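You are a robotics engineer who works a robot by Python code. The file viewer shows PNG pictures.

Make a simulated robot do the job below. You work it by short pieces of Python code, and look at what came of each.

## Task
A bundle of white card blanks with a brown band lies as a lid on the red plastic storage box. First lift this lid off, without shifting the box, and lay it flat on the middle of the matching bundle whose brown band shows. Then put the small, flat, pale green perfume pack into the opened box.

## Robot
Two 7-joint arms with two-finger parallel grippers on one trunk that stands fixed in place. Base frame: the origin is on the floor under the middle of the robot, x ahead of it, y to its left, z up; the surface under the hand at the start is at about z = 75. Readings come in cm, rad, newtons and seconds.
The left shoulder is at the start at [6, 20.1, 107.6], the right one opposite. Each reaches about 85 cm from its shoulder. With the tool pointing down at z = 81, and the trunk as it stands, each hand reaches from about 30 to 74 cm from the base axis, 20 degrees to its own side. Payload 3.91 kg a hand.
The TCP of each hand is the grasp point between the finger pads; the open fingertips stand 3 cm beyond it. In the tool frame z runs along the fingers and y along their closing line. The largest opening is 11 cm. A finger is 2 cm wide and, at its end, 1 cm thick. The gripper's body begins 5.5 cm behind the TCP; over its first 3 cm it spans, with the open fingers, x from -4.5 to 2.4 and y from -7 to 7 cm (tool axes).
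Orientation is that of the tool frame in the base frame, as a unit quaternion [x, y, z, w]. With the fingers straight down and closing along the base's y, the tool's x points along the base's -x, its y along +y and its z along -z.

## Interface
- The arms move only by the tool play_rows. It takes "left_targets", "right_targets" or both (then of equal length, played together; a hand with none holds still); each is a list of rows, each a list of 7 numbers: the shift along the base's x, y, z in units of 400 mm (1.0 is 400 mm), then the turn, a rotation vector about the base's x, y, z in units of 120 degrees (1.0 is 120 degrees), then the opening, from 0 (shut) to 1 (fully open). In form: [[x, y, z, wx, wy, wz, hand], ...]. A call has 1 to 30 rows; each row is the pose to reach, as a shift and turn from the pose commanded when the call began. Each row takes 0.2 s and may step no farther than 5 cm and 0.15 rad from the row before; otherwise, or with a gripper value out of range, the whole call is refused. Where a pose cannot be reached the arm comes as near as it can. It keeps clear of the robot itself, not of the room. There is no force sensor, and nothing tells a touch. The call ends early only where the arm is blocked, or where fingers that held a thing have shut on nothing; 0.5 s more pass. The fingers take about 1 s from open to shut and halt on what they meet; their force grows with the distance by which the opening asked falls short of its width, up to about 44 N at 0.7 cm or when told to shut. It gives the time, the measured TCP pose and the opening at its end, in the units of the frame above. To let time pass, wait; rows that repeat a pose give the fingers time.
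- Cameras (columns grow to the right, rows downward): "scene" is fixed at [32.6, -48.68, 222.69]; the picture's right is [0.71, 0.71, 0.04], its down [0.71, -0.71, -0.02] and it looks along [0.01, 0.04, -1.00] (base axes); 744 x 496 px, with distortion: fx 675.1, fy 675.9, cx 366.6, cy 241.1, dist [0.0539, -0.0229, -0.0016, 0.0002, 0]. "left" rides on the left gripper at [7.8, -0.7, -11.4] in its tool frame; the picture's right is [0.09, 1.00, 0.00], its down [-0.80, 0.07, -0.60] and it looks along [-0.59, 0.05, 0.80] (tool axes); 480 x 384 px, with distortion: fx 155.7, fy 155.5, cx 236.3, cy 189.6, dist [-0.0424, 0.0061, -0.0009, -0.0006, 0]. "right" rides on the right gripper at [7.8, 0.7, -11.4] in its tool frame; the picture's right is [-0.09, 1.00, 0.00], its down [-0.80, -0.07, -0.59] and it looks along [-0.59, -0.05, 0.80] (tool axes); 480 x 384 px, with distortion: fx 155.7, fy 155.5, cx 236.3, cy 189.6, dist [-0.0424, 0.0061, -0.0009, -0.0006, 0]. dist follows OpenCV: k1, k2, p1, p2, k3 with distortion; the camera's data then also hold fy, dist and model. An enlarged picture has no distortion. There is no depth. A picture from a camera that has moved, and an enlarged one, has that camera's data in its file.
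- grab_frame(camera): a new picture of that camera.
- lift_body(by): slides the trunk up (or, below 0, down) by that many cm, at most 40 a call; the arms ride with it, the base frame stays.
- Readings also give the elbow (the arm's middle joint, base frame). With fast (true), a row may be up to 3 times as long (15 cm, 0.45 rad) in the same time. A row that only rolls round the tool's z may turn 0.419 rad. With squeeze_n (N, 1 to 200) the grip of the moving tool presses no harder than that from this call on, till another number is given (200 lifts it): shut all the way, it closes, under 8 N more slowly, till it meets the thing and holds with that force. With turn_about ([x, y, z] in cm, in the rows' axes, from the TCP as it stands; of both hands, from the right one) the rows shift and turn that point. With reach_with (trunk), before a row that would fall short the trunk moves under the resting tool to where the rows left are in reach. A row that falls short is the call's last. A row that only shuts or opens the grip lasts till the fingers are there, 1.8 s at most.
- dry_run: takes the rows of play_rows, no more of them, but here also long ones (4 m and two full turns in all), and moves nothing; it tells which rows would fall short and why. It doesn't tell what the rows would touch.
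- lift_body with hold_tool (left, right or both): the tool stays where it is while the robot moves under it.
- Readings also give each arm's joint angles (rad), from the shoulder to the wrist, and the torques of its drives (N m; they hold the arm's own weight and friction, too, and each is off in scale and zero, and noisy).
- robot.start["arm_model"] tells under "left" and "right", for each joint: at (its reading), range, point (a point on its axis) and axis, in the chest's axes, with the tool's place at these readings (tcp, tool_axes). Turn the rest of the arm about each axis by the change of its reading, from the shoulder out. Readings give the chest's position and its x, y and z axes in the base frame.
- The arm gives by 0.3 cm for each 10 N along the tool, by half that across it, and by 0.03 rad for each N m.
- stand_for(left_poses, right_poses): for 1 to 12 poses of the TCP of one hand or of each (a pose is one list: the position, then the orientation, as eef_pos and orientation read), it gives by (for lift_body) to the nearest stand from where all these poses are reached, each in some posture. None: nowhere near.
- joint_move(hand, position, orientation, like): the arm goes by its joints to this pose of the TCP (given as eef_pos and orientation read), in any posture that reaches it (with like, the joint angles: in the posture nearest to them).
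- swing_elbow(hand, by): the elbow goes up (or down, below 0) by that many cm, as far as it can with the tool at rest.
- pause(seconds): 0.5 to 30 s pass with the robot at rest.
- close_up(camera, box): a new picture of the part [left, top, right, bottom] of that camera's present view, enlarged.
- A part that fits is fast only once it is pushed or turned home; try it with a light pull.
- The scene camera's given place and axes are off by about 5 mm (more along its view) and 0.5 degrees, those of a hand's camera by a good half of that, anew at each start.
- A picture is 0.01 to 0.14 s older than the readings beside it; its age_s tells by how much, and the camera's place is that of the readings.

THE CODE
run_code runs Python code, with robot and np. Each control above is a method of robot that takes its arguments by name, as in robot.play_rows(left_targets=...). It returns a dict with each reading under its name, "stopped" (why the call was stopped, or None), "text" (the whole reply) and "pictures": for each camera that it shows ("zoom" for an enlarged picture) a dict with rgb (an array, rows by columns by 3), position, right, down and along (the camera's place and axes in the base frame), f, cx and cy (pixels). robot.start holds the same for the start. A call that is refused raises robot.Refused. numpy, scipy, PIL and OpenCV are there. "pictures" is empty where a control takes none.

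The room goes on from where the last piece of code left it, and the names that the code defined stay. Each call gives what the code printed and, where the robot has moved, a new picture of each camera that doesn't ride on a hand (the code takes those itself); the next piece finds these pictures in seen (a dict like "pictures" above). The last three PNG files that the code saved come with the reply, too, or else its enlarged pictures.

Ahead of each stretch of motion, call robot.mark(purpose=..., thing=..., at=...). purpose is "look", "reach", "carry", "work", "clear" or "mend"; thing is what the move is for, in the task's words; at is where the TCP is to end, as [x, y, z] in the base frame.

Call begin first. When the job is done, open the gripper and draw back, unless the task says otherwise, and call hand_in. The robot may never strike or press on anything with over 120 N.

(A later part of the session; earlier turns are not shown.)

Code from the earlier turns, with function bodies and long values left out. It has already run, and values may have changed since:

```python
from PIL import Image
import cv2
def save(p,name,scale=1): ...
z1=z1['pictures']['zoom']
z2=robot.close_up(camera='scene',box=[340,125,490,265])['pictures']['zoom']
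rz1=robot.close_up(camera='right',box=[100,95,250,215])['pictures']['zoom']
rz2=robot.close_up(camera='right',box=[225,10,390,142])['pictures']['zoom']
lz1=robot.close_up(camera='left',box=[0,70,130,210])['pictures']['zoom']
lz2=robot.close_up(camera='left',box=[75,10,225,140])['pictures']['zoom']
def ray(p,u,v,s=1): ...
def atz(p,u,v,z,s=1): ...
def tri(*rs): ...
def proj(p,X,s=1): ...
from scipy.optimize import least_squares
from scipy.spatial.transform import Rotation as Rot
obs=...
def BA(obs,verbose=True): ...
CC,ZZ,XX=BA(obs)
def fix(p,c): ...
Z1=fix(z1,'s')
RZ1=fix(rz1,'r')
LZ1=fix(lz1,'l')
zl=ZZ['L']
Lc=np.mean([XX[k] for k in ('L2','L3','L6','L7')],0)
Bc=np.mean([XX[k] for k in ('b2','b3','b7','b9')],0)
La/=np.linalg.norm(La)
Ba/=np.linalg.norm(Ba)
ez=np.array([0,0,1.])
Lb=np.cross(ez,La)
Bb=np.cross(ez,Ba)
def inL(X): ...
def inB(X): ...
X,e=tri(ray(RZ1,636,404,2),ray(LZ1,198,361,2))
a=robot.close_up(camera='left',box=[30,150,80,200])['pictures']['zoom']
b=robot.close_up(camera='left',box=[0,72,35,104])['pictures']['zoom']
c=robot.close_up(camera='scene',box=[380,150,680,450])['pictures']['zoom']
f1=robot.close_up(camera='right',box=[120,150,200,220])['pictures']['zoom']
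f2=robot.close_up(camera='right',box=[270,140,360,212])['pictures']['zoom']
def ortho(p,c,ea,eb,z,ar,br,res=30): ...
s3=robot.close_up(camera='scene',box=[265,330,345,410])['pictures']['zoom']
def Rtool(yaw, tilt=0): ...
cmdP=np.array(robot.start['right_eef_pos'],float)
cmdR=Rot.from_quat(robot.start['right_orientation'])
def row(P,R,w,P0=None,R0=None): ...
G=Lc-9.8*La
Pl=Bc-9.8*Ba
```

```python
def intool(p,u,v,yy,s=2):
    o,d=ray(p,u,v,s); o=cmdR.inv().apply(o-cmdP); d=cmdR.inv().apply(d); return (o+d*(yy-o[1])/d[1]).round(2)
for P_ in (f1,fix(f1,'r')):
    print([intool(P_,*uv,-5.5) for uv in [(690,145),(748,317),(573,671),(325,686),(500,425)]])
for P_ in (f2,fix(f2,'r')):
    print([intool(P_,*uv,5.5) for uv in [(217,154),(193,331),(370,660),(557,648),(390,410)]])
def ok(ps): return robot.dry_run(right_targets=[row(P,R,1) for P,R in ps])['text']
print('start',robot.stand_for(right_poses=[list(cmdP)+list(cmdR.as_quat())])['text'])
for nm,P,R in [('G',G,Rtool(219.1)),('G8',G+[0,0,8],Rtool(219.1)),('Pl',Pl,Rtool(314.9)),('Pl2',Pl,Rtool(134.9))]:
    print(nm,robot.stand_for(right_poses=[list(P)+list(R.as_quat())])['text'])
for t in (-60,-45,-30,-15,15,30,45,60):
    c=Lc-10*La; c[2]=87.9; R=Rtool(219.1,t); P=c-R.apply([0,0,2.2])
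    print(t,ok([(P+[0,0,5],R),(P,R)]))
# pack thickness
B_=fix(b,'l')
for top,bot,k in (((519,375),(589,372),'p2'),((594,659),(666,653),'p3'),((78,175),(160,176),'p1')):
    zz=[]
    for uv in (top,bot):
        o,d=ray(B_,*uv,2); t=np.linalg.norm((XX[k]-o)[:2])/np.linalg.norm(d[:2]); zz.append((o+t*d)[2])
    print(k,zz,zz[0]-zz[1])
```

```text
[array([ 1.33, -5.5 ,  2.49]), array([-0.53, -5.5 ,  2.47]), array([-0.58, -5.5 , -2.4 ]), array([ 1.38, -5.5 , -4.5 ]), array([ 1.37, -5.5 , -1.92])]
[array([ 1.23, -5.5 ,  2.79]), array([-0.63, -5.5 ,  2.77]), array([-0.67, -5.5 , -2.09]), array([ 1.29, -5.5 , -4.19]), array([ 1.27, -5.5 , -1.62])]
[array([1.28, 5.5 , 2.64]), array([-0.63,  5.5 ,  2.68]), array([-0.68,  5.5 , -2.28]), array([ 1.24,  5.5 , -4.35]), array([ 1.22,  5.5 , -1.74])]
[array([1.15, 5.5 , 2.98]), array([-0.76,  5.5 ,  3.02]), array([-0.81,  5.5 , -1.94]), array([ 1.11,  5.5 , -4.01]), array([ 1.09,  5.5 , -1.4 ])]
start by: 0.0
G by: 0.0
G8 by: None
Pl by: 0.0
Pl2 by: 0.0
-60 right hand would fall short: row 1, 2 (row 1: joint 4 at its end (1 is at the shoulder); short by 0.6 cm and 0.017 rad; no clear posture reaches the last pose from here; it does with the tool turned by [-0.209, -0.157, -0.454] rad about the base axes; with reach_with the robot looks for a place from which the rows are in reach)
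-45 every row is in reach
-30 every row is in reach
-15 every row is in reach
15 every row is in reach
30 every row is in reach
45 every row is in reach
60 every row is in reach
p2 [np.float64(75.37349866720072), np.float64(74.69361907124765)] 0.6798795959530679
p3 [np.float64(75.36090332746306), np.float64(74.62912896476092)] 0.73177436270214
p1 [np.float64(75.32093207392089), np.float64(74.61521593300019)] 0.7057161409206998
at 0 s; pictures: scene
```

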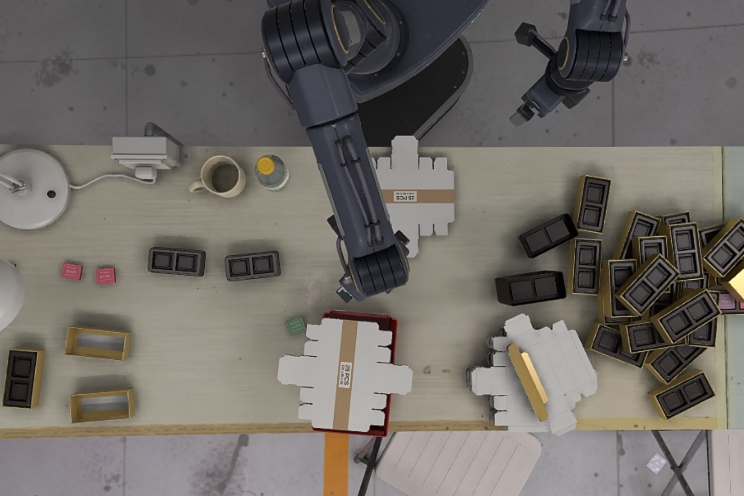

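```python
g1=robot.close_up(camera='left',box=[140,145,210,205])['pictures']['zoom']; save(g1,'g1.png',2)
g2=robot.close_up(camera='left',box=[270,155,340,215])['pictures']['zoom']; save(g2,'g2.png',2)
TILT=30
def lidgrip(c,ea,ztop,prot=0.35,ac=9.7):
    # ea: lid axis pointing away from the gripped flap. lowest pad corner at ac from the middle
    R=Rtool(np.degrees(np.arctan2(-ea[1],-ea[0])),TILT)
    k=c-ac*ea; k[2]=ztop-1.2-prot
    return k-R.apply([-0.97,0,3.0]),R
G,RG=lidgrip(Lc,La,88.5); Pl,RP=lidgrip(Bc,-Ba,77.5)
print(G,Pl)
pk=np.array([36.1,-65.7,78.2]); bx=Lc+2*La; bx[2]=78.6
ps=[(G+[0,0,6],RG),(G,RG),(G+[0,0,5],RG),((G+Pl)/2+[-3,0,10],Rtool(177,TILT)),(Pl+[0,0,12],RP),(Pl,RP),(Pl+[0,0,10],RP),(pk+[0,0,15],Rtool(66,12)),(pk,Rtool(66,12)),(pk+[0,0,15],Rtool(66,12)),(bx+[0,0,15],Rtool(39,12)),(bx,Rtool(39,12))]
print(ok(ps))
for P,R in ps: print(robot.stand_for(right_poses=[list(P)+list(R.as_quat())])['text'],end='; ')
```

```text
[ 42.464 -69.792  90.033] [ 26.759 -22.544  79.033]
every row is in reach
by: None; by: None; by: None; by: 0.0; by: 0.0; by: 0.0; by: 0.0; by: 0.0; by: -10.0; by: 0.0; by: None; by: -10.0;
at 0 s; pictures: scene, g1.png, g2.png
```

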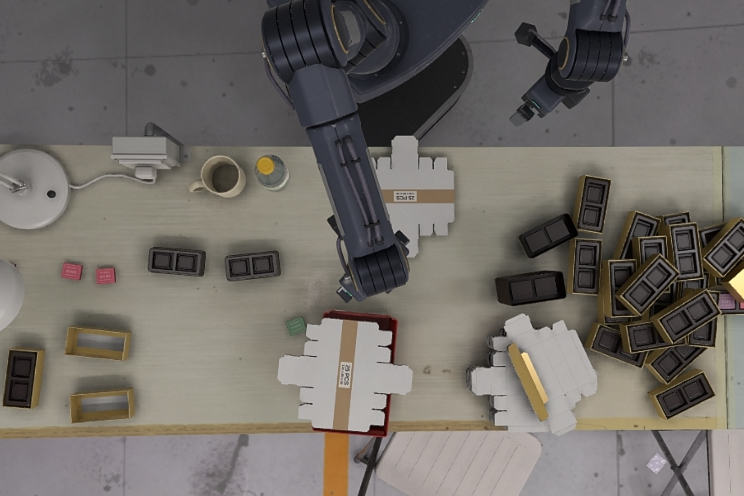

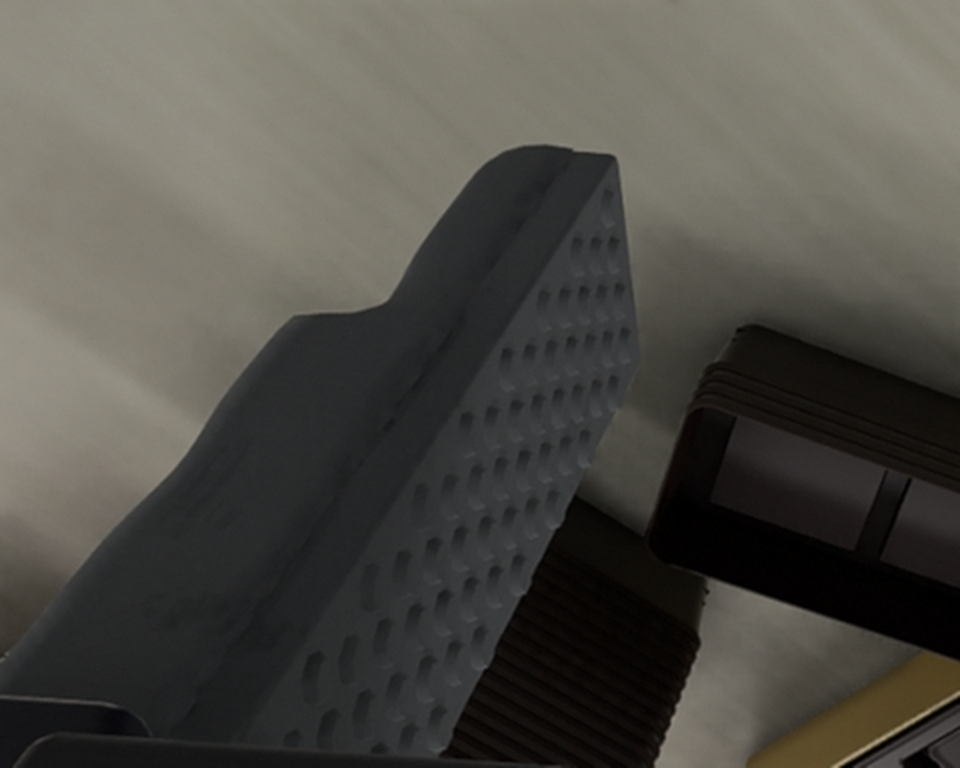

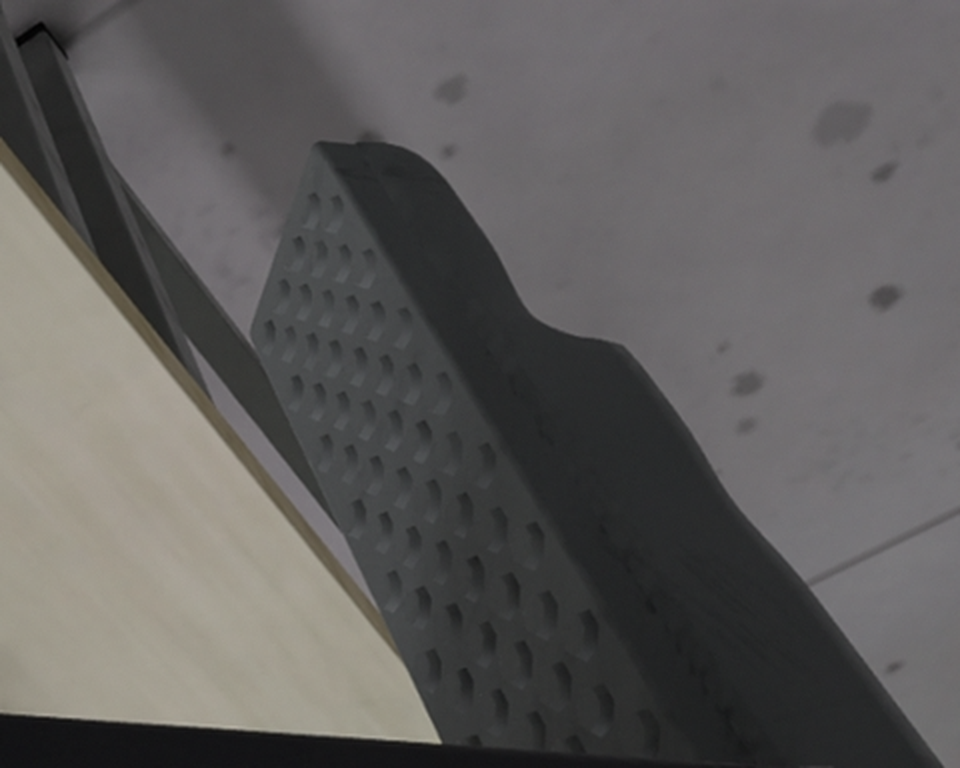

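```python
am=robot.start['arm_model']['right']; pts=np.array(am['point'])
print('links',np.linalg.norm(pts[3]-pts[1]),np.linalg.norm(pts[5]-pts[3]))
sh=np.array([6,-20.1,107.6])
print([round(float(np.linalg.norm(P-R.apply([0,0,20.5])-sh)),1) for P,R in ps])
for d in (1,2,3,4):
    print(d,ok([(G+[0.6*d,-0.8*d,6],RG)])[:130])
S0=robot.start
def tipobs(c,P,q,w,lst):
    R=Rot.from_quat(q); return [(c,p,u,v,s,np.array(P,float),R,np.array([sx,sy*w/2,3.0])) for p,u,v,s,sx,sy in lst]
tips=tipobs('r',S0['right_eef_pos'],S0['right_orientation'],11.0,[(f1,690,144,2,1,-1),(f1,748,317,2,-1,-1),(f2,216,152,2,1,1),(f2,193,331,2,-1,1)])+\
     tipobs('l',S0['left_eef_pos'],S0['left_orientation'],11.0,[(g1,617,155,2,1,-1),(g1,640,365,2,-1,-1),(g2,317,141,2,1,1),(g2,249,335,2,-1,1)])
def BA(obs,tips,verbose=True,show=None):
    names=list(obs); planes=sorted({obs[n][0] for n in names if obs[n][0]})
    rays={n:[(c,)+ray(p,u,v,s)+(p['f'],p) for c,p,u,v,s in obs[n][1]] for n in names}
    X0=np.array([tri(*[(r[1],r[2]) for r in rays[n]])[0] for n in names])
    z0=[np.mean([X0[i,2] for i,n in enumerate(names) if obs[n][0]==pl]) for pl in planes]
    ci={'s':0,'r':1,'l':2}
    views=sorted({tuple(r[4]['position']) for n in names for r in rays[n] if r[0]!='s'}); nv=len(views)
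    o0=18+6*nv+1; npl=len(planes)
    def rr(C,V,c,o,d,p,X,sig):
        Rc=np.array([p['right'],p['down'],p['along']]).T
        cc=C[ci[c]]+(V[views.index(tuple(p['position']))] if V is not None and c!='s' else 0)
        oo=o+Rc@cc[:3]; w=Rc@cc[3:]; dd=d+np.cross(w,d)
        v=X-oo; return list(np.cross(v/np.linalg.norm(v),dd)*p['f']/sig)
    def res(x):
        C=x[:18].reshape(3,6); V=x[18:18+6*nv].reshape(nv,6); hw=0.97+x[o0-1]; Z=x[o0:o0+npl]; X=x[o0+npl:].reshape(-1,3)
        r=list(C[0,:3]/np.array([.4,.4,1.0]))+list(C[0,3:]/np.radians(.4))+[x[o0-1]/0.05]
        for k in (1,2): r+=list(C[k,:3]/np.array([.25,.25,.4]))+list(C[k,3:]/np.radians(.25))
        r+=list((V[:,:3]/0.04).ravel())+list((V[:,3:]/0.001).ravel())
        for i,n in enumerate(names):
            for c,o,d,f,p in rays[n]: r+=rr(C,V,c,o,d,p,X[i],0.6)
            if obs[n][0]: r.append((X[i,2]-Z[planes.index(obs[n][0])])/0.03)
        for c,p,u,v,s,P,R,t in tips:
            o,d=ray(p,u,v,s); r+=rr(C,None,c,o,d,p,P+R.apply(t*[hw,1,1]),1.5)
        return np.array(r)
    s=least_squares(res,np.r_[np.zeros(o0),z0,X0.ravel()],x_scale='jac',max_nfev=6)
    x=s.x; C=x[:18].reshape(3,6); Z=dict(zip(planes,x[o0:o0+npl].round(2))); X=dict(zip(names,x[o0+npl:].reshape(-1,3)))
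    cov=np.linalg.inv(s.jac.T@s.jac)
    print('cost',s.cost,len(s.fun),'hw',0.97+x[o0-1]); print(C[:,:3],np.degrees(C[:,3:])); print(Z,np.sqrt(np.diag(cov))[o0:o0+npl])
    return dict(zip('srl',C)),Z,X
CC,ZZ,XX=BA(obs,tips)
def frames():
    global Lc,Bc,La,Ba,Lb,Bb
    Lc=np.mean([XX[k] for k in ('L2','L3','L6','L7')],0); Bc=np.mean([XX[k] for k in ('b2','b3','b7','b9')],0)
    La=sum(XX[b]-XX[a] for a,b in (('L1','L5'),('L2','L6'),('L3','L7'),('L4','L8')))/4; Ba=sum(XX[b]-XX[a] for a,b in (('b10','b1'),('b9','b2'),('b7','b3'),('b8','b4')))/4
    print(Lc,Bc,np.linalg.norm(La),np.linalg.norm(Ba),np.degrees(np.arctan2(La[1],La[0])),np.degrees(np.arctan2(Ba[1],Ba[0])))
    La[2]=0;Ba[2]=0;La/=np.linalg.norm(La);Ba/=np.linalg.norm(Ba);Lb=np.cross(ez,La);Bb=np.cross(ez,Ba)
frames()
```

```text
links 33.80163013820487 31.202120120273875
[62.3, 62.0, 62.2, 44.9, 29.7, 31.5, 29.6, 57.3, 57.8, 57.3, 62.0, 62.3]
1 every row is in reach
2 every row is in reach
3 every row is in reach
4 right hand would fall short: row 1 (row 1: joint 4 at its end (1 is at the shoulder); short by 1.2 cm and 0.035 rad; no clear post
cost 15.027363471709567 318 hw 0.9571820412848804
[[ 0.332  0.052  0.637]
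 [ 0.059  0.037  0.569]
 [-0.175  0.086 -0.091]] [[ 0.095  0.185  0.277]
 [ 0.019  0.017  0.06 ]
 [ 0.009 -0.235 -0.224]]
{'B': np.float64(76.01), 'L': np.float64(88.53), 'P': np.float64(75.39), 'T': np.float64(74.86)} [0.144 0.149 0.225 0.216]
[ 49.627 -63.949  88.532] [ 33.367 -28.991  76.012] 11.819379931085258 11.869982674028817 39.09149196647334 134.88110999548445
at 0 s; pictures: scene
```

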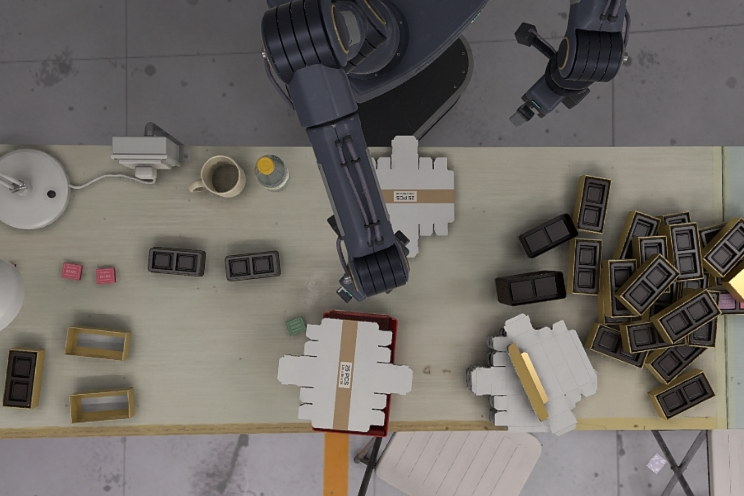

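```python
from scipy.spatial.transform import Slerp
from scipy.special import comb
cmdW=1.0
def ease(t): return t*t*(3-2*t)
def bez(pts,s):
    n=len(pts)-1; return sum(comb(n,i)*(1-s)**(n-i)*s**i*np.array(p,float) for i,p in enumerate(pts))
def path(ctrl,R1,w1,n,rspan=(0,1),wspan=(0,1),start=None):
    P0,R0,w0=start or (cmdP,cmdR,cmdW)
    out=[]; dr=(R1*R0.inv()).as_rotvec()
    for i in range(1,n+1):
        t=i/n; f=lambda sp: ease(np.clip((t-sp[0])/(sp[1]-sp[0]),0,1))
        out.append((bez([P0]+list(ctrl),ease(t)),Rot.from_rotvec(dr*f(rspan))*R0,float(w0+(w1-w0)*f(wspan))))
    return out
def steps(tr):
    a=[(cmdP,cmdR,cmdW)]+tr
    return max(np.linalg.norm(a[i+1][0]-a[i][0]) for i in range(len(tr))),max((a[i+1][1]*a[i][1].inv()).magnitude() for i in range(len(tr)))
def play(tr,**kw):
    global cmdP,cmdR,cmdW,last
    last=robot.play_rows(right_targets=[[float(v) for v in row(P,R,w)] for P,R,w in tr],**kw)
    cmdP,cmdR,cmdW=np.array(tr[-1][0]),tr[-1][1],tr[-1][2]
    print('stopped',last['stopped'],'pos',last['right_eef_pos'],'err',np.array(last['right_eef_pos'])-cmdP,'rot err deg',np.degrees((Rot.from_quat(last['right_orientation'])*cmdR.inv()).as_rotvec()),'w',last['right_width'])
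    print(last['right_joint angles'],last['right_joint torques'],last['right_elbow'],last['chest position'])
    return last
G,RG=lidgrip(Lc,La,ZZ['L'])
pre=G+[0,0,4.5]
tr=path([pre+[0,0,7],pre],RG,8.3/11,15); print(steps(tr))
robot.mark(purpose='reach',thing='bundle of white card blanks lying as a lid on the red box',at=[float(v) for v in G])
play(tr)
r1=robot.grab_frame(camera='right')['pictures']['right']; save(r1,'r1.png',2)
rz3=robot.close_up(camera='right',box=[160,105,310,225])['pictures']['zoom']; save(rz3,'rz3.png',2)
```

```text
(np.float64(3.4539230852967946), 0.08529049245192033)
stopped None pos [42.59, -69.5, 94.56] err [-0.02   0.15  -0.003] rot err deg [0.042 0.152 0.07 ] w 8.28
[0.576, 0.972, -0.449, 0.642, -0.405, 1.391, -1.375] [-5.2, -18.6, -1.48, -5.83, -0.49, 0.09, -0.01] [29.59, -40.79, 120.3] [0.28, -0.1, 107.6]
at 4 s; pictures: scene, r1.png, rz3.png
```

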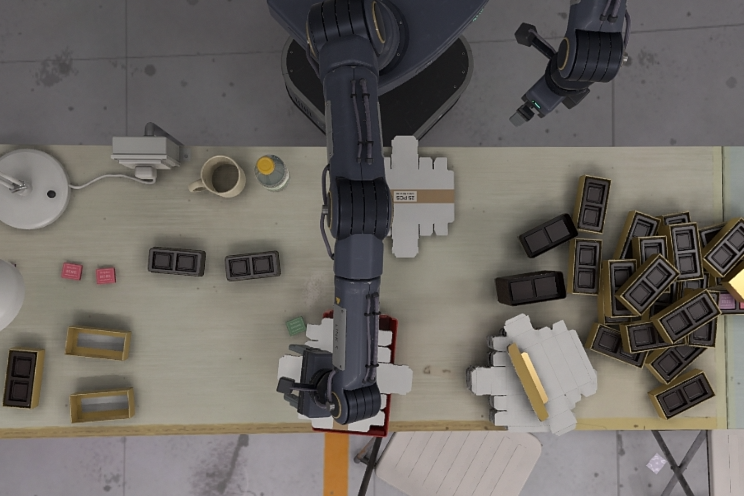

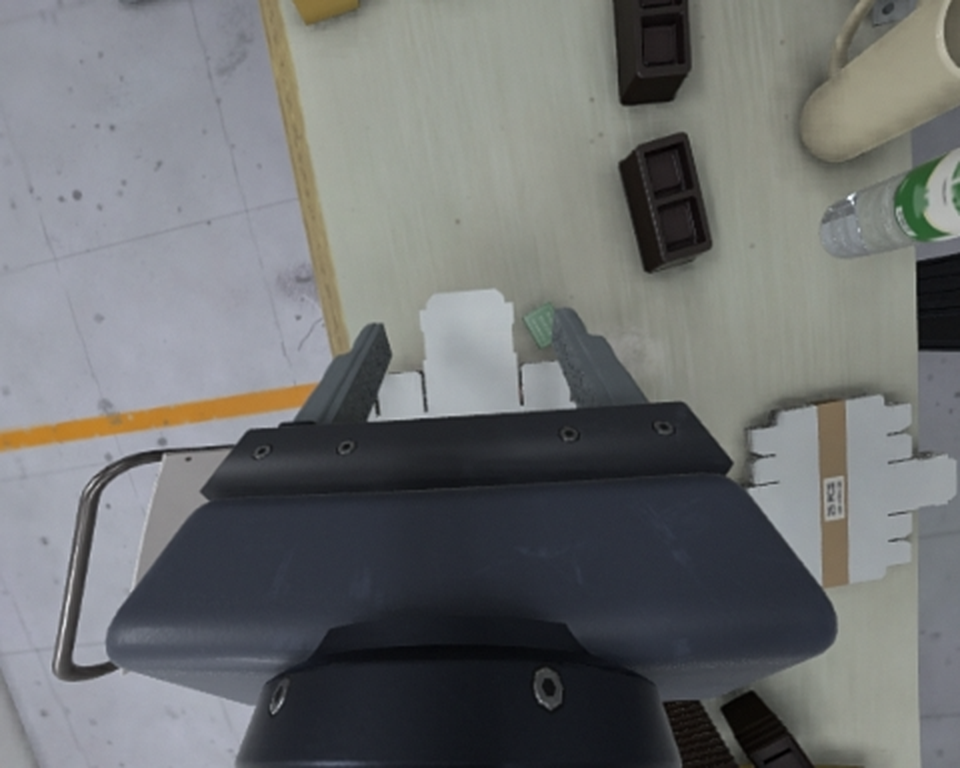

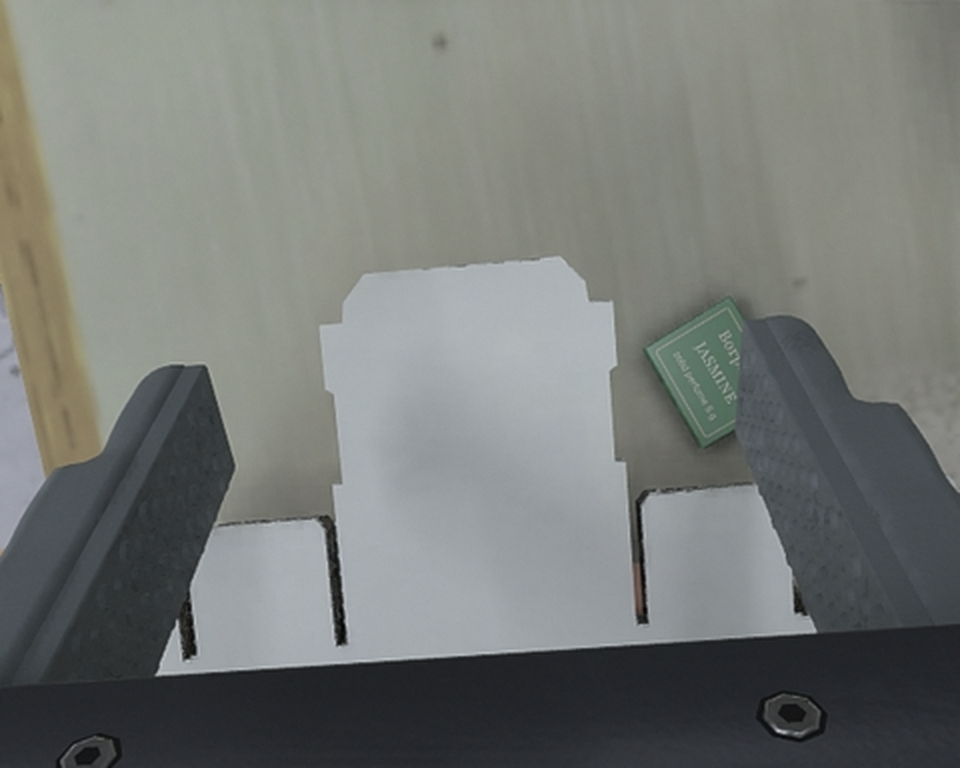

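```python
obs['L2'][1].append(('r',rz3,642,624,2)); obs['L3'][1].append(('r',rz3,341,645,2)); obs['L4'][1].append(('r',rz3,189,659,2))
obs['p1'][1].append(('r',rz3,729,297,2)); obs['p4'][1].append(('r',rz3,645,350,2)); obs['p3'][1].append(('r',rz3,704,447,2))
obs['L12']=('L',[('r',rz3,612,301,2),('r',rz1,152,290,2),('s',z1,153,200,1)])
obs['L13']=('L',[('r',rz3,319,325,2),('r',rz1,83,408,2),('s',z1,142,297,1)])
obs['L14']=('L',[('r',rz3,332,485,2),('r',rz1,173,467,2),('s',z1,195,302,1)])
tips+=tipobs('r',last['right_eef_pos'],last['right_orientation'],8.29,[(rz3,206,365,2,1,-1),(rz3,235,468,2,-1,-1),(rz3,743,320,2,1,1),(rz3,735,428,2,-1,1)])
CC,ZZ,XX=BA(obs,tips); frames()
RZ3=fix(rz3,'r')
for uv in [(612,301),(319,325),(626,461),(332,485),(700,490),(270,524),(642,624),(341,645),(616,366),(325,390)]: print(inL(atz(RZ3,*uv,ZZ['L'],2)))
lz3=robot.close_up(camera='left',box=[0,90,110,210])['pictures']['zoom']; save(lz3,'lz3.png',2)
rz4=robot.close_up(camera='right',box=[365,190,480,300])['pictures']['zoom']; save(rz4,'rz4.png',2)
```

```text
cost 46.338015567167346 384 hw 0.9547572936892127
[[ 0.458  0.281  0.448]
 [ 0.074  0.119  0.574]
 [-0.17   0.106 -0.085]] [[ 0.183  0.109  0.313]
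 [ 0.155 -0.073  0.07 ]
 [ 0.08  -0.252 -0.214]]
{'B': np.float64(75.96), 'L': np.float64(88.45), 'P': np.float64(75.38), 'T': np.float64(74.74)} [0.09  0.083 0.117 0.146]
[ 49.631 -64.057  88.452] [ 33.327 -29.016  75.961] 11.841083248085221 11.889161587263057 39.114615427000864 134.84086211843547
[-12.28   2.82  88.45]
[-12.3   -2.87  88.45]
[-9.21  2.9  88.45]
[-9.17 -2.92 88.45]
[-8.53  4.3  88.45]
[-8.49 -4.23 88.45]
[-5.96  3.02 88.45]
[-5.94 -3.04 88.45]
[-11.05   2.82  88.45]
[-11.04  -2.88  88.45]
at 4 s; pictures: lz3.png, rz4.png
```

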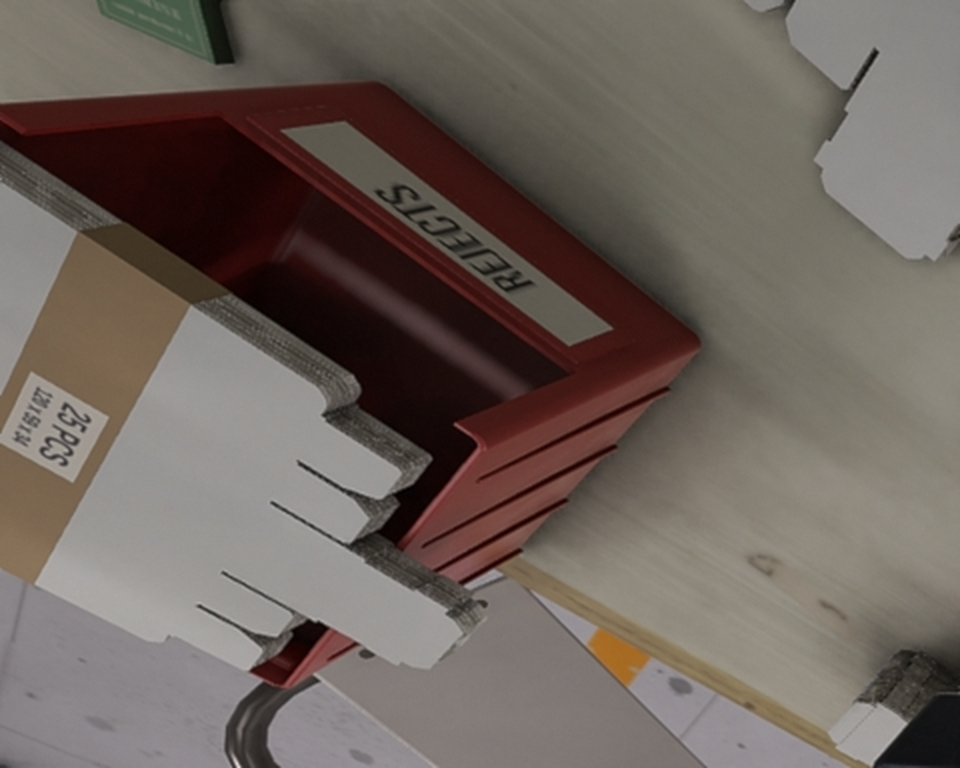

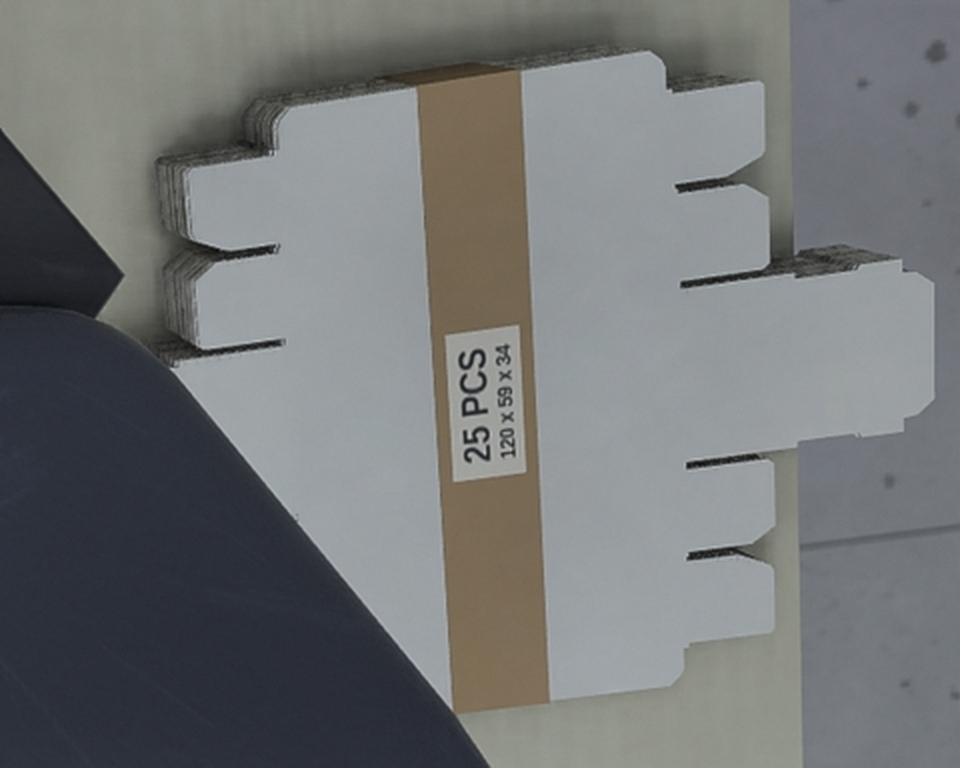

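```python
cmdP=cmdP+np.array([0,0.13,0])
G,RG=lidgrip(Lc,La,ZZ['L'])
tr=path([G],RG,7.4/11,6); tr.append((G,RG,0.0))
play(tr)
rz5=robot.close_up(camera='right',box=[160,105,310,225])['pictures']['zoom']; save(rz5,'rz5.png',2)
lz5=robot.close_up(camera='left',box=[0,90,110,210])['pictures']['zoom']; save(lz5,'lz5.png',2)
```

```text
stopped None pos [42.58, -69.84, 89.98] err [-0.037 -0.08  -0.003] rot err deg [-0.158 -0.036  0.008] w 5.75
[0.602, 1.04, -0.443, 0.648, -0.4, 1.319, -1.339] [-5.29, -17.66, -1.2, -5.53, -0.22, 0.5, -0.07] [30.04, -41.56, 118.09] [0.28, -0.11, 107.6]
at 7 s; pictures: scene, rz5.png, lz5.png
```

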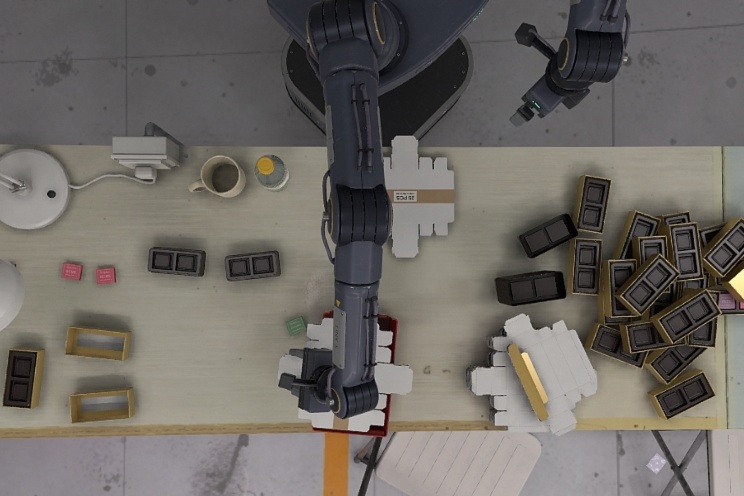

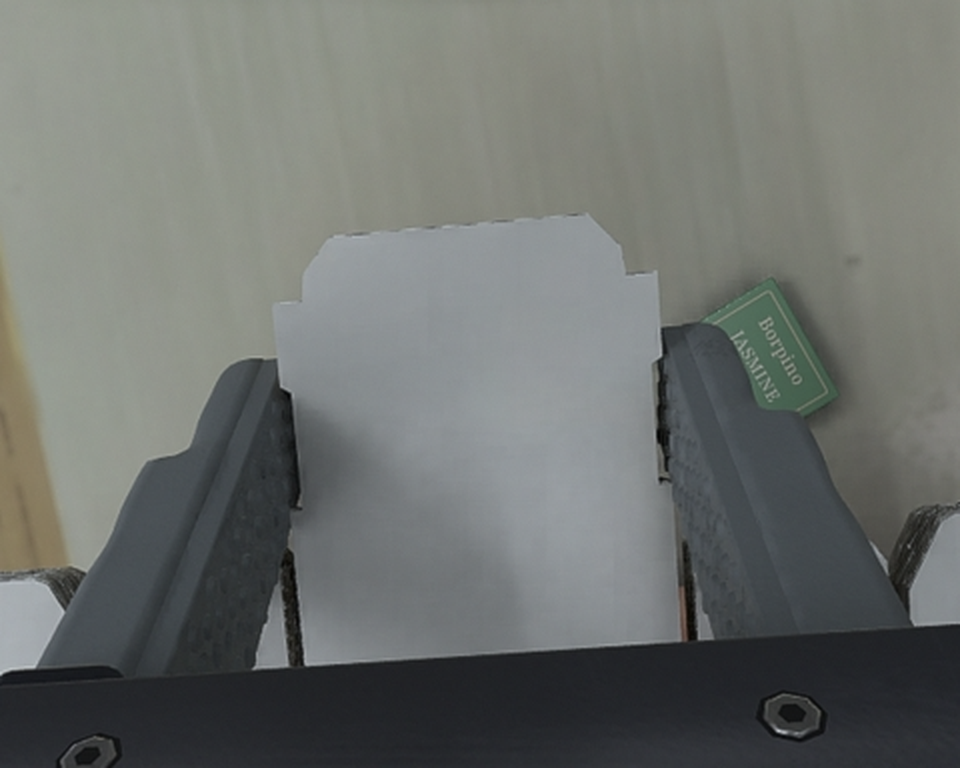

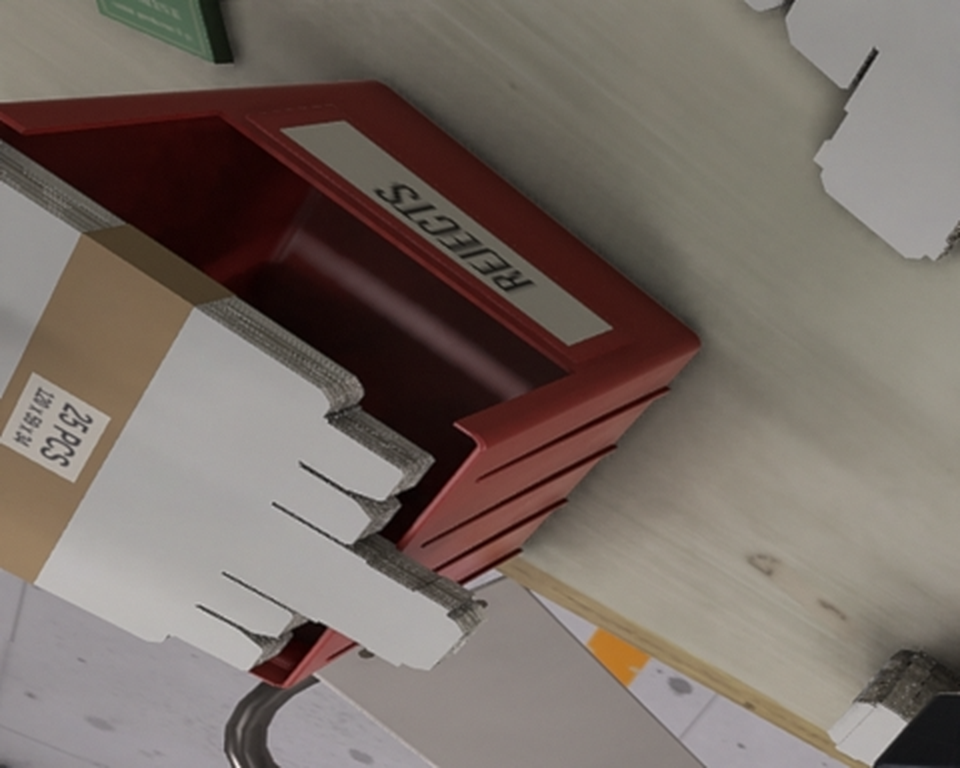

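```python
Pl,RP=lidgrip(Bc,-Ba,ZZ['B']+1.2+0.4)
robot.mark(purpose='carry',thing='lid bundle of white card blanks, onto the matching bundle',at=[float(v) for v in Pl])
play(path([G+[0,0,4]],RG,0.0,7,start=(cmdP,cmdR,0.0)))
lz6=robot.close_up(camera='left',box=[0,90,110,210])['pictures']['zoom']; save(lz6,'lz6.png',2)
rz6=robot.close_up(camera='right',box=[160,105,310,225])['pictures']['zoom']; save(rz6,'rz6.png',2)
```

```text
stopped None pos [42.49, -69.75, 93.97] err [-0.127  0.01  -0.013] rot err deg [ 0.116 -0.057  0.067] w 5.75
[0.586, 0.983, -0.443, 0.63, -0.405, 1.386, -1.375] [-5.94, -20.22, -0.84, -6.78, -0.39, 0.16, -0.07] [29.32, -41.1, 119.73] [0.3, -0.13, 107.6]
at 9 s; pictures: scene, lz6.png, rz6.png
```

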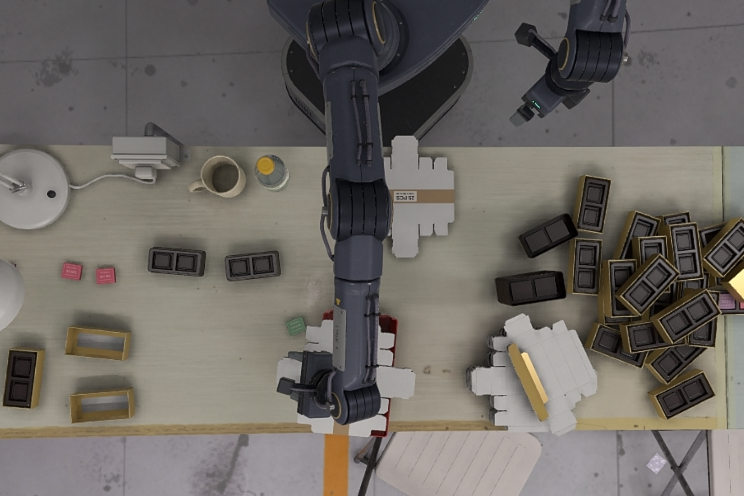

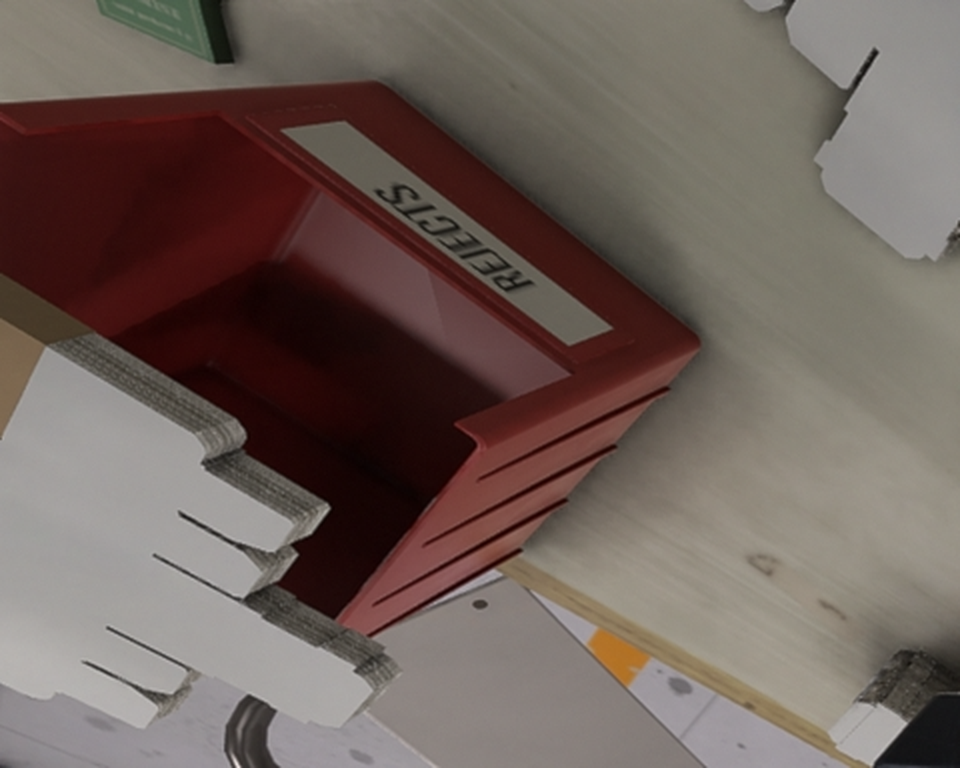

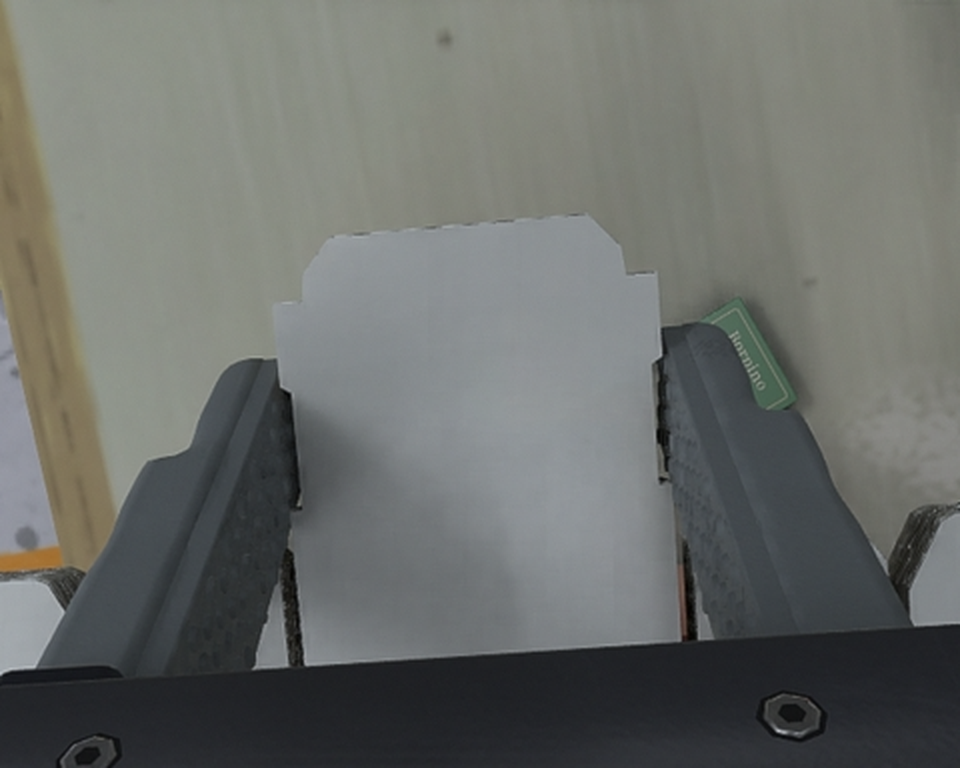

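```python
LZ6=fix(lz6,'l')
for k,uv in (('L5',(179,512)),('L6',(154,555)),('L7',(107,627)),('L8',(83,661))):
    o,d=ray(LZ6,*uv,2); t=np.linalg.norm((XX[k]-o)[:2])/np.linalg.norm(d[:2]); print(k,o+t*d)
SC=fix(seen['scene'],'s'); bot=atz(SC,276,177,75); print('bottle',bot)
Pl,RP=lidgrip(Bc,-Ba,ZZ['B']+1.2+0.4)
Pl=Pl+0.08*Ba
hov=Pl+[0,0,2.5]
c1=cmdP+(hov-cmdP)*0.35+[-2,0,0]; c1[2]=cmdP[2]+0.5
c2=cmdP+(hov-cmdP)*0.75+[-2,0,0]; c2[2]=cmdP[2]+0.5
c3=hov.copy(); c3[2]=cmdP[2]-2
tr=path([c1,c2,c3,hov],RP,0.0,28,rspan=(0,0.85)); print(steps(tr))
outl=np.array([(a,b) for a in np.linspace(-8.5,8.5,18) for b in np.linspace(-10.7,10.7,22)]+[(a,b) for a in np.linspace(-13.3,13.3,27) for b in (-3,0,3)])
loc=RG.inv().apply(Lc+outl[:,:1]*La+outl[:,1:]*Lb-[0,0,1.2]-G)
cl=[]
for P,R,w in tr:
    W=P+R.apply(loc); a=(W-Lc)@La; b_=(W-Lc)@Lb
    d=np.sqrt(np.maximum(0,np.maximum(-5.7-a,a-9.6))**2+np.maximum(0,np.abs(b_)-12)**2+np.maximum(0,W[:,2]-87.3)**2).min()
    cl.append((d,np.linalg.norm(W[:,:2]-bot[:2],axis=1).min()-3.3))
print(np.array(cl).T.round(1))
dr=robot.dry_run(right_targets=[row(*t) for t in tr])['text']; print(dr)
if np.min(cl)>3 and dr.startswith('every'):
    play(tr)
    lz7=robot.close_up(camera='left',box=[60,10,225,145])['pictures']['zoom']; save(lz7,'lz7.png',2)
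    rz7=robot.close_up(camera='right',box=[160,105,310,225])['pictures']['zoom']; save(rz7,'rz7.png',2)
    z7=robot.close_up(camera='scene',box=[340,125,490,265])['pictures']['zoom']; save(z7,'z7.png')
```

```text
L5 [ 50.371 -55.522  92.392]
L6 [ 52.429 -57.952  92.392]
L7 [ 56.209 -62.599  92.391]
L8 [ 58.17  -65.087  92.376]
bottle [ 10.425 -45.766  75.   ]
(np.float64(3.4187825225292987), 0.09254162069928534)
[[ 4.   4.   4.   4.1  4.1  4.1  4.2  4.2  4.1  4.1  3.9  3.7  3.4  3.
   3.6  5.1  6.2  7.4  8.6  9.7 10.5 11.2 11.6 11.8 12.  12.  12.  12. ]
 [26.6 26.  25.2 24.2 23.1 22.1 21.2 20.2 18.1 16.5 15.6 14.4 13.4 13.3
  13.1 12.  11.5 11.6 12.1 12.7 13.3 13.6 13.8 13.9 14.  14.  14.1 14.1]]
every row is in reach
at 9 s; pictures: scene
```

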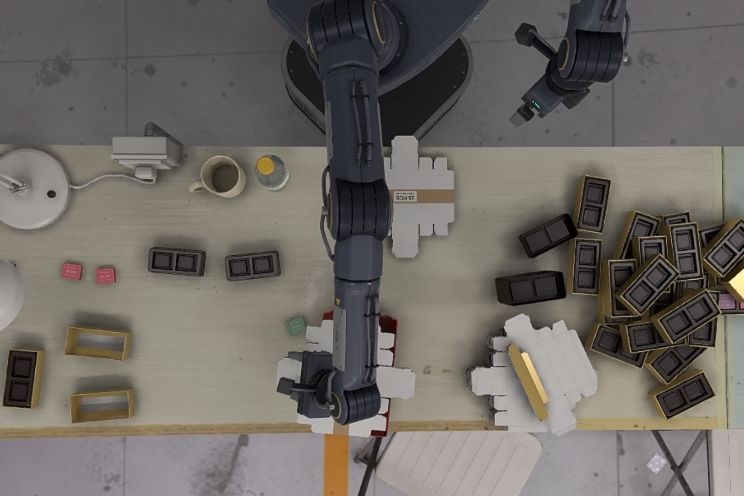

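```python
c2[2]+=2
tr=path([c1,c2,c3,hov],RP,0.0,26,rspan=(0,0.85)); print(steps(tr))
play(tr)
lz7=robot.close_up(camera='left',box=[60,10,225,145])['pictures']['zoom']; save(lz7,'lz7.png',2)
rz7=robot.close_up(camera='right',box=[160,105,310,225])['pictures']['zoom']; save(rz7,'rz7.png',2)
z7=robot.close_up(camera='scene',box=[340,125,490,265])['pictures']['zoom']; save(z7,'z7.png')
```

```text
(np.float64(3.6713226881891075), 0.09959805215598151)
stopped None pos [26.68, -22.52, 81.82] err [-0.216  0.03   0.227] rot err deg [0.242 0.258 0.215] w 5.75
[0.035, 0.759, -0.433, 2.168, 0.311, 0.648, 0.155] [-4.89, -11.39, -0.37, -0.44, 0.02, 0.67, 0.05] [29.01, -29.18, 130.56] [0.29, -0.22, 107.69]
at 14 s; pictures: scene, lz7.png, rz7.png, z7.png
```

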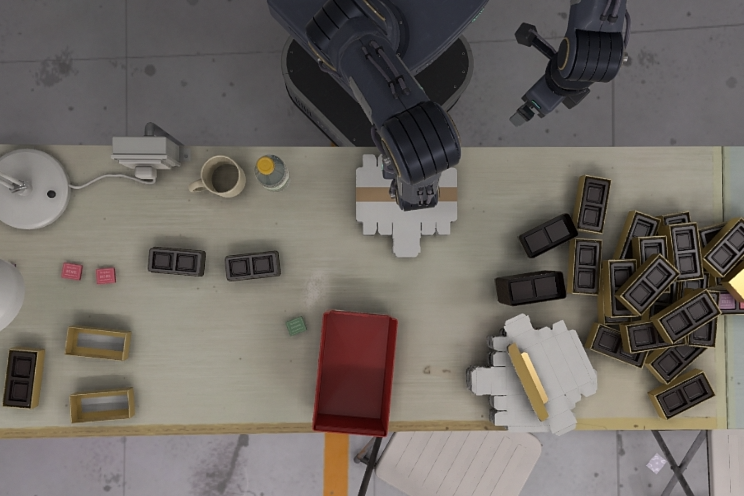

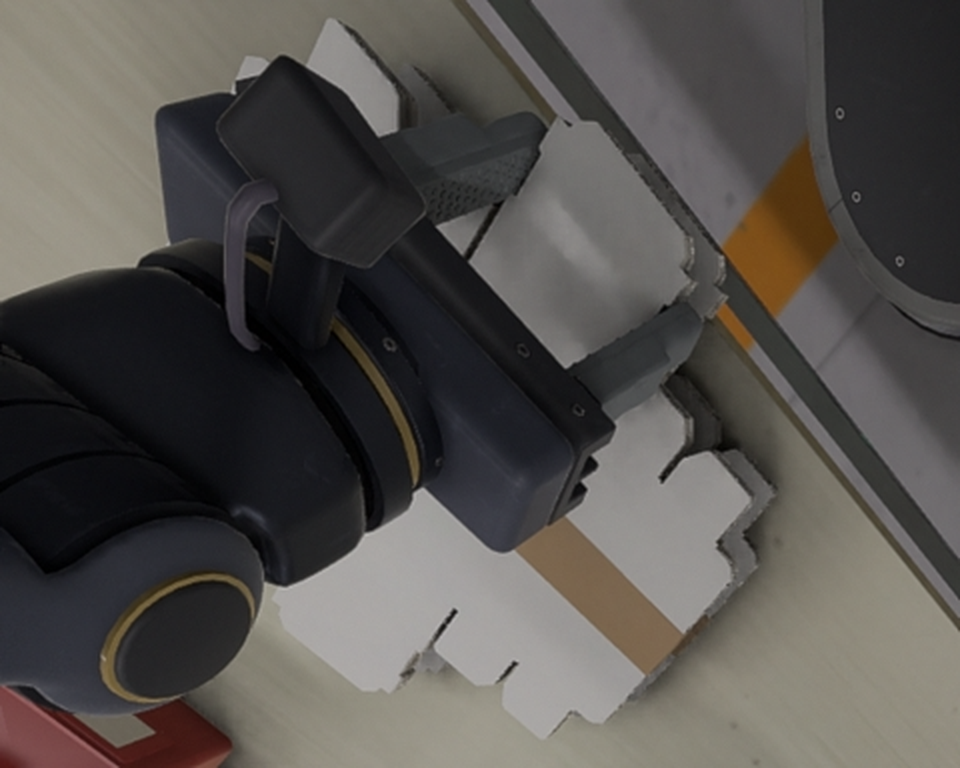

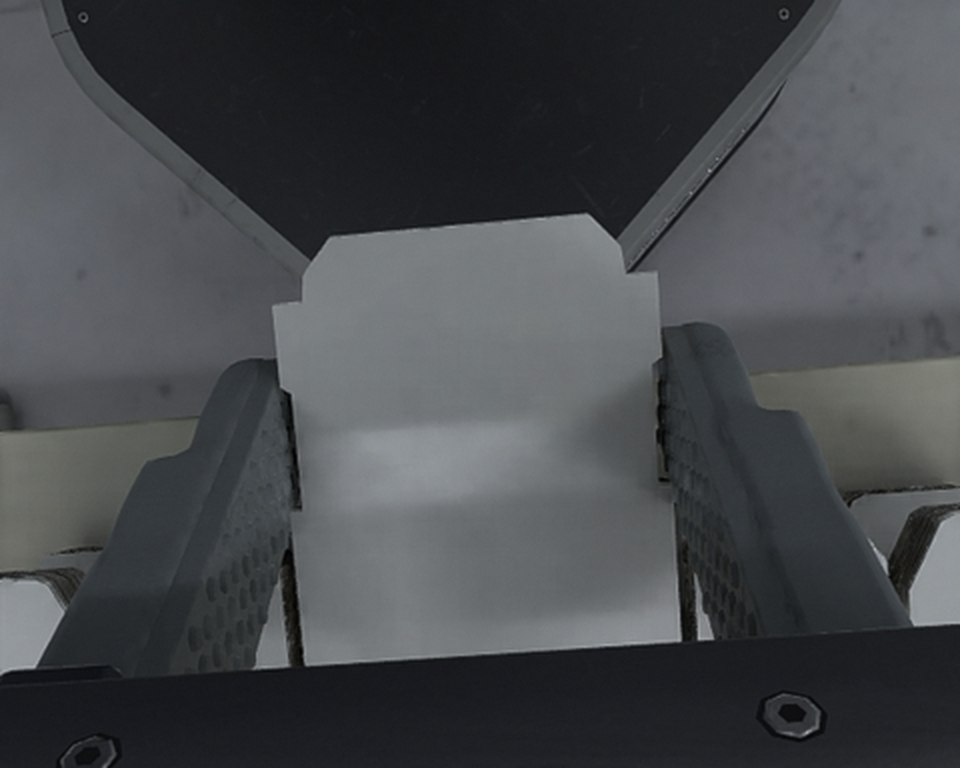

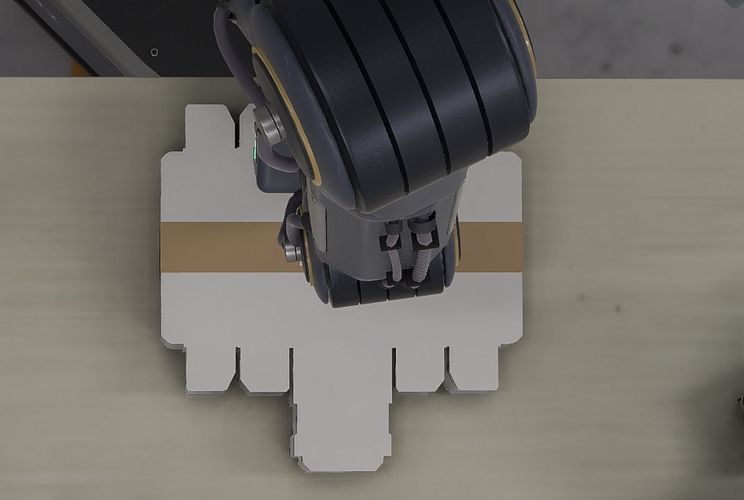

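```python
Z7=fix(z7,'s');LZ7=fix(lz7,'l');RZ7=fix(rz7,'r')
D=[]
for k,a,b_ in (('b5',(523,222),(684,635)),('b6',(523,273),(647,675)),('b7',(394,347),(456,610)),('b8',(447,346),(515,662))):
    X,e=tri(ray(Z7,*a),ray(LZ7,*b_,2)); D.append(X-XX[k]); print(k,X,e,X-XX[k])
print(np.mean(D,0))
print('lower slit seen from right cam',inB(atz(RZ7,880,555,ZZ['B'],2)),inB(atz(RZ7,900,491,ZZ['B'],2)),inB(atz(RZ7,75,553,ZZ['B'],2)))
print('lower corner from left cam',inB(atz(LZ7,775,492,ZZ['B'],2)),inB(atz(fix(lz2,'l'),742,510,ZZ['B'],2)))
Pm=np.array(last['right_eef_pos']);Rm=Rot.from_quat(last['right_orientation'])
print('lid centre by kinematics',Pm+Rm.apply(RG.inv().apply(Lc+0.08*La-G)),Bc)
print('pad corner',Pm+Rm.apply([-0.97,0,3]))
```

```text
b5 [ 39.78 -20.4   80.15] [0.02, 0.02] [-0.029 -0.035  4.183]
b6 [ 41.89 -22.54  80.04] [0.04, 0.04] [-0.046 -0.023  4.081]
b7 [ 39.57 -31.07  80.2 ] [0.01, 0.01] [-0.101  0.018  4.236]
b8 [ 41.73 -28.84  80.3 ] [0.01, 0.01] [-0.139 -0.019  4.335]
[-0.079 -0.015  4.208]
lower slit seen from right cam [ 7.51 -7.01 75.96] [ 8.72 -7.43 75.96] [ 8.66  8.77 75.96]
lower corner from left cam [ 8.52 -9.15 75.96] [ 8.45 -9.17 75.96]
lid centre by kinematics [ 33.128 -28.956  80.232] [ 33.327 -29.016  75.961]
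pad corner [ 26.199 -22.041  78.741]
at 14 s; pictures: none, as the robot has not moved
```

```python
dn=cmdP+[0.12,-0.02,-2.75]; Rdn=RP*Rot.from_rotvec([0,np.radians(0.45),0])
play(path([dn],Rdn,0.0,6))
robot.mark(purpose='clear',thing='lid bundle of white card blanks',at=[float(v) for v in dn+[0,0,4]])
play([(dn,Rdn,7.2/11)])
lz8=robot.close_up(camera='left',box=[60,10,225,145])['pictures']['zoom']; save(lz8,'lz8.png',2)
rz8=robot.close_up(camera='right',box=[160,105,310,225])['pictures']['zoom']; save(rz8,'rz8.png',2)
z8=robot.close_up(camera='scene',box=[260,295,440,445])['pictures']['zoom']; save(z8,'z8.png')
```

```text
stopped None pos [26.9, -22.5, 79.23] err [-0.116  0.07   0.387] rot err deg [-0.374  0.455  0.216] w 5.75
[0.075, 0.843, -0.403, 2.131, 0.332, 0.602, 0.136] [-4.16, -8.75, -0.41, -0.56, -0.04, -0.26, -0.11] [30.87, -29.59, 128.12] [0.27, -0.2, 107.72]
stopped None pos [26.93, -22.32, 79.15] err [-0.086  0.25   0.307] rot err deg [-0.337  0.832  0.236] w 7.11
[0.073, 0.846, -0.405, 2.122, 0.332, 0.614, 0.141] [-2.99, -8.43, -1.29, -0.39, -0.3, -0.79, -0.21] [31.19, -29.49, 128.01] [0.31, -0.1, 107.58]
at 17 s; pictures: scene, lz8.png, rz8.png, z8.png
```

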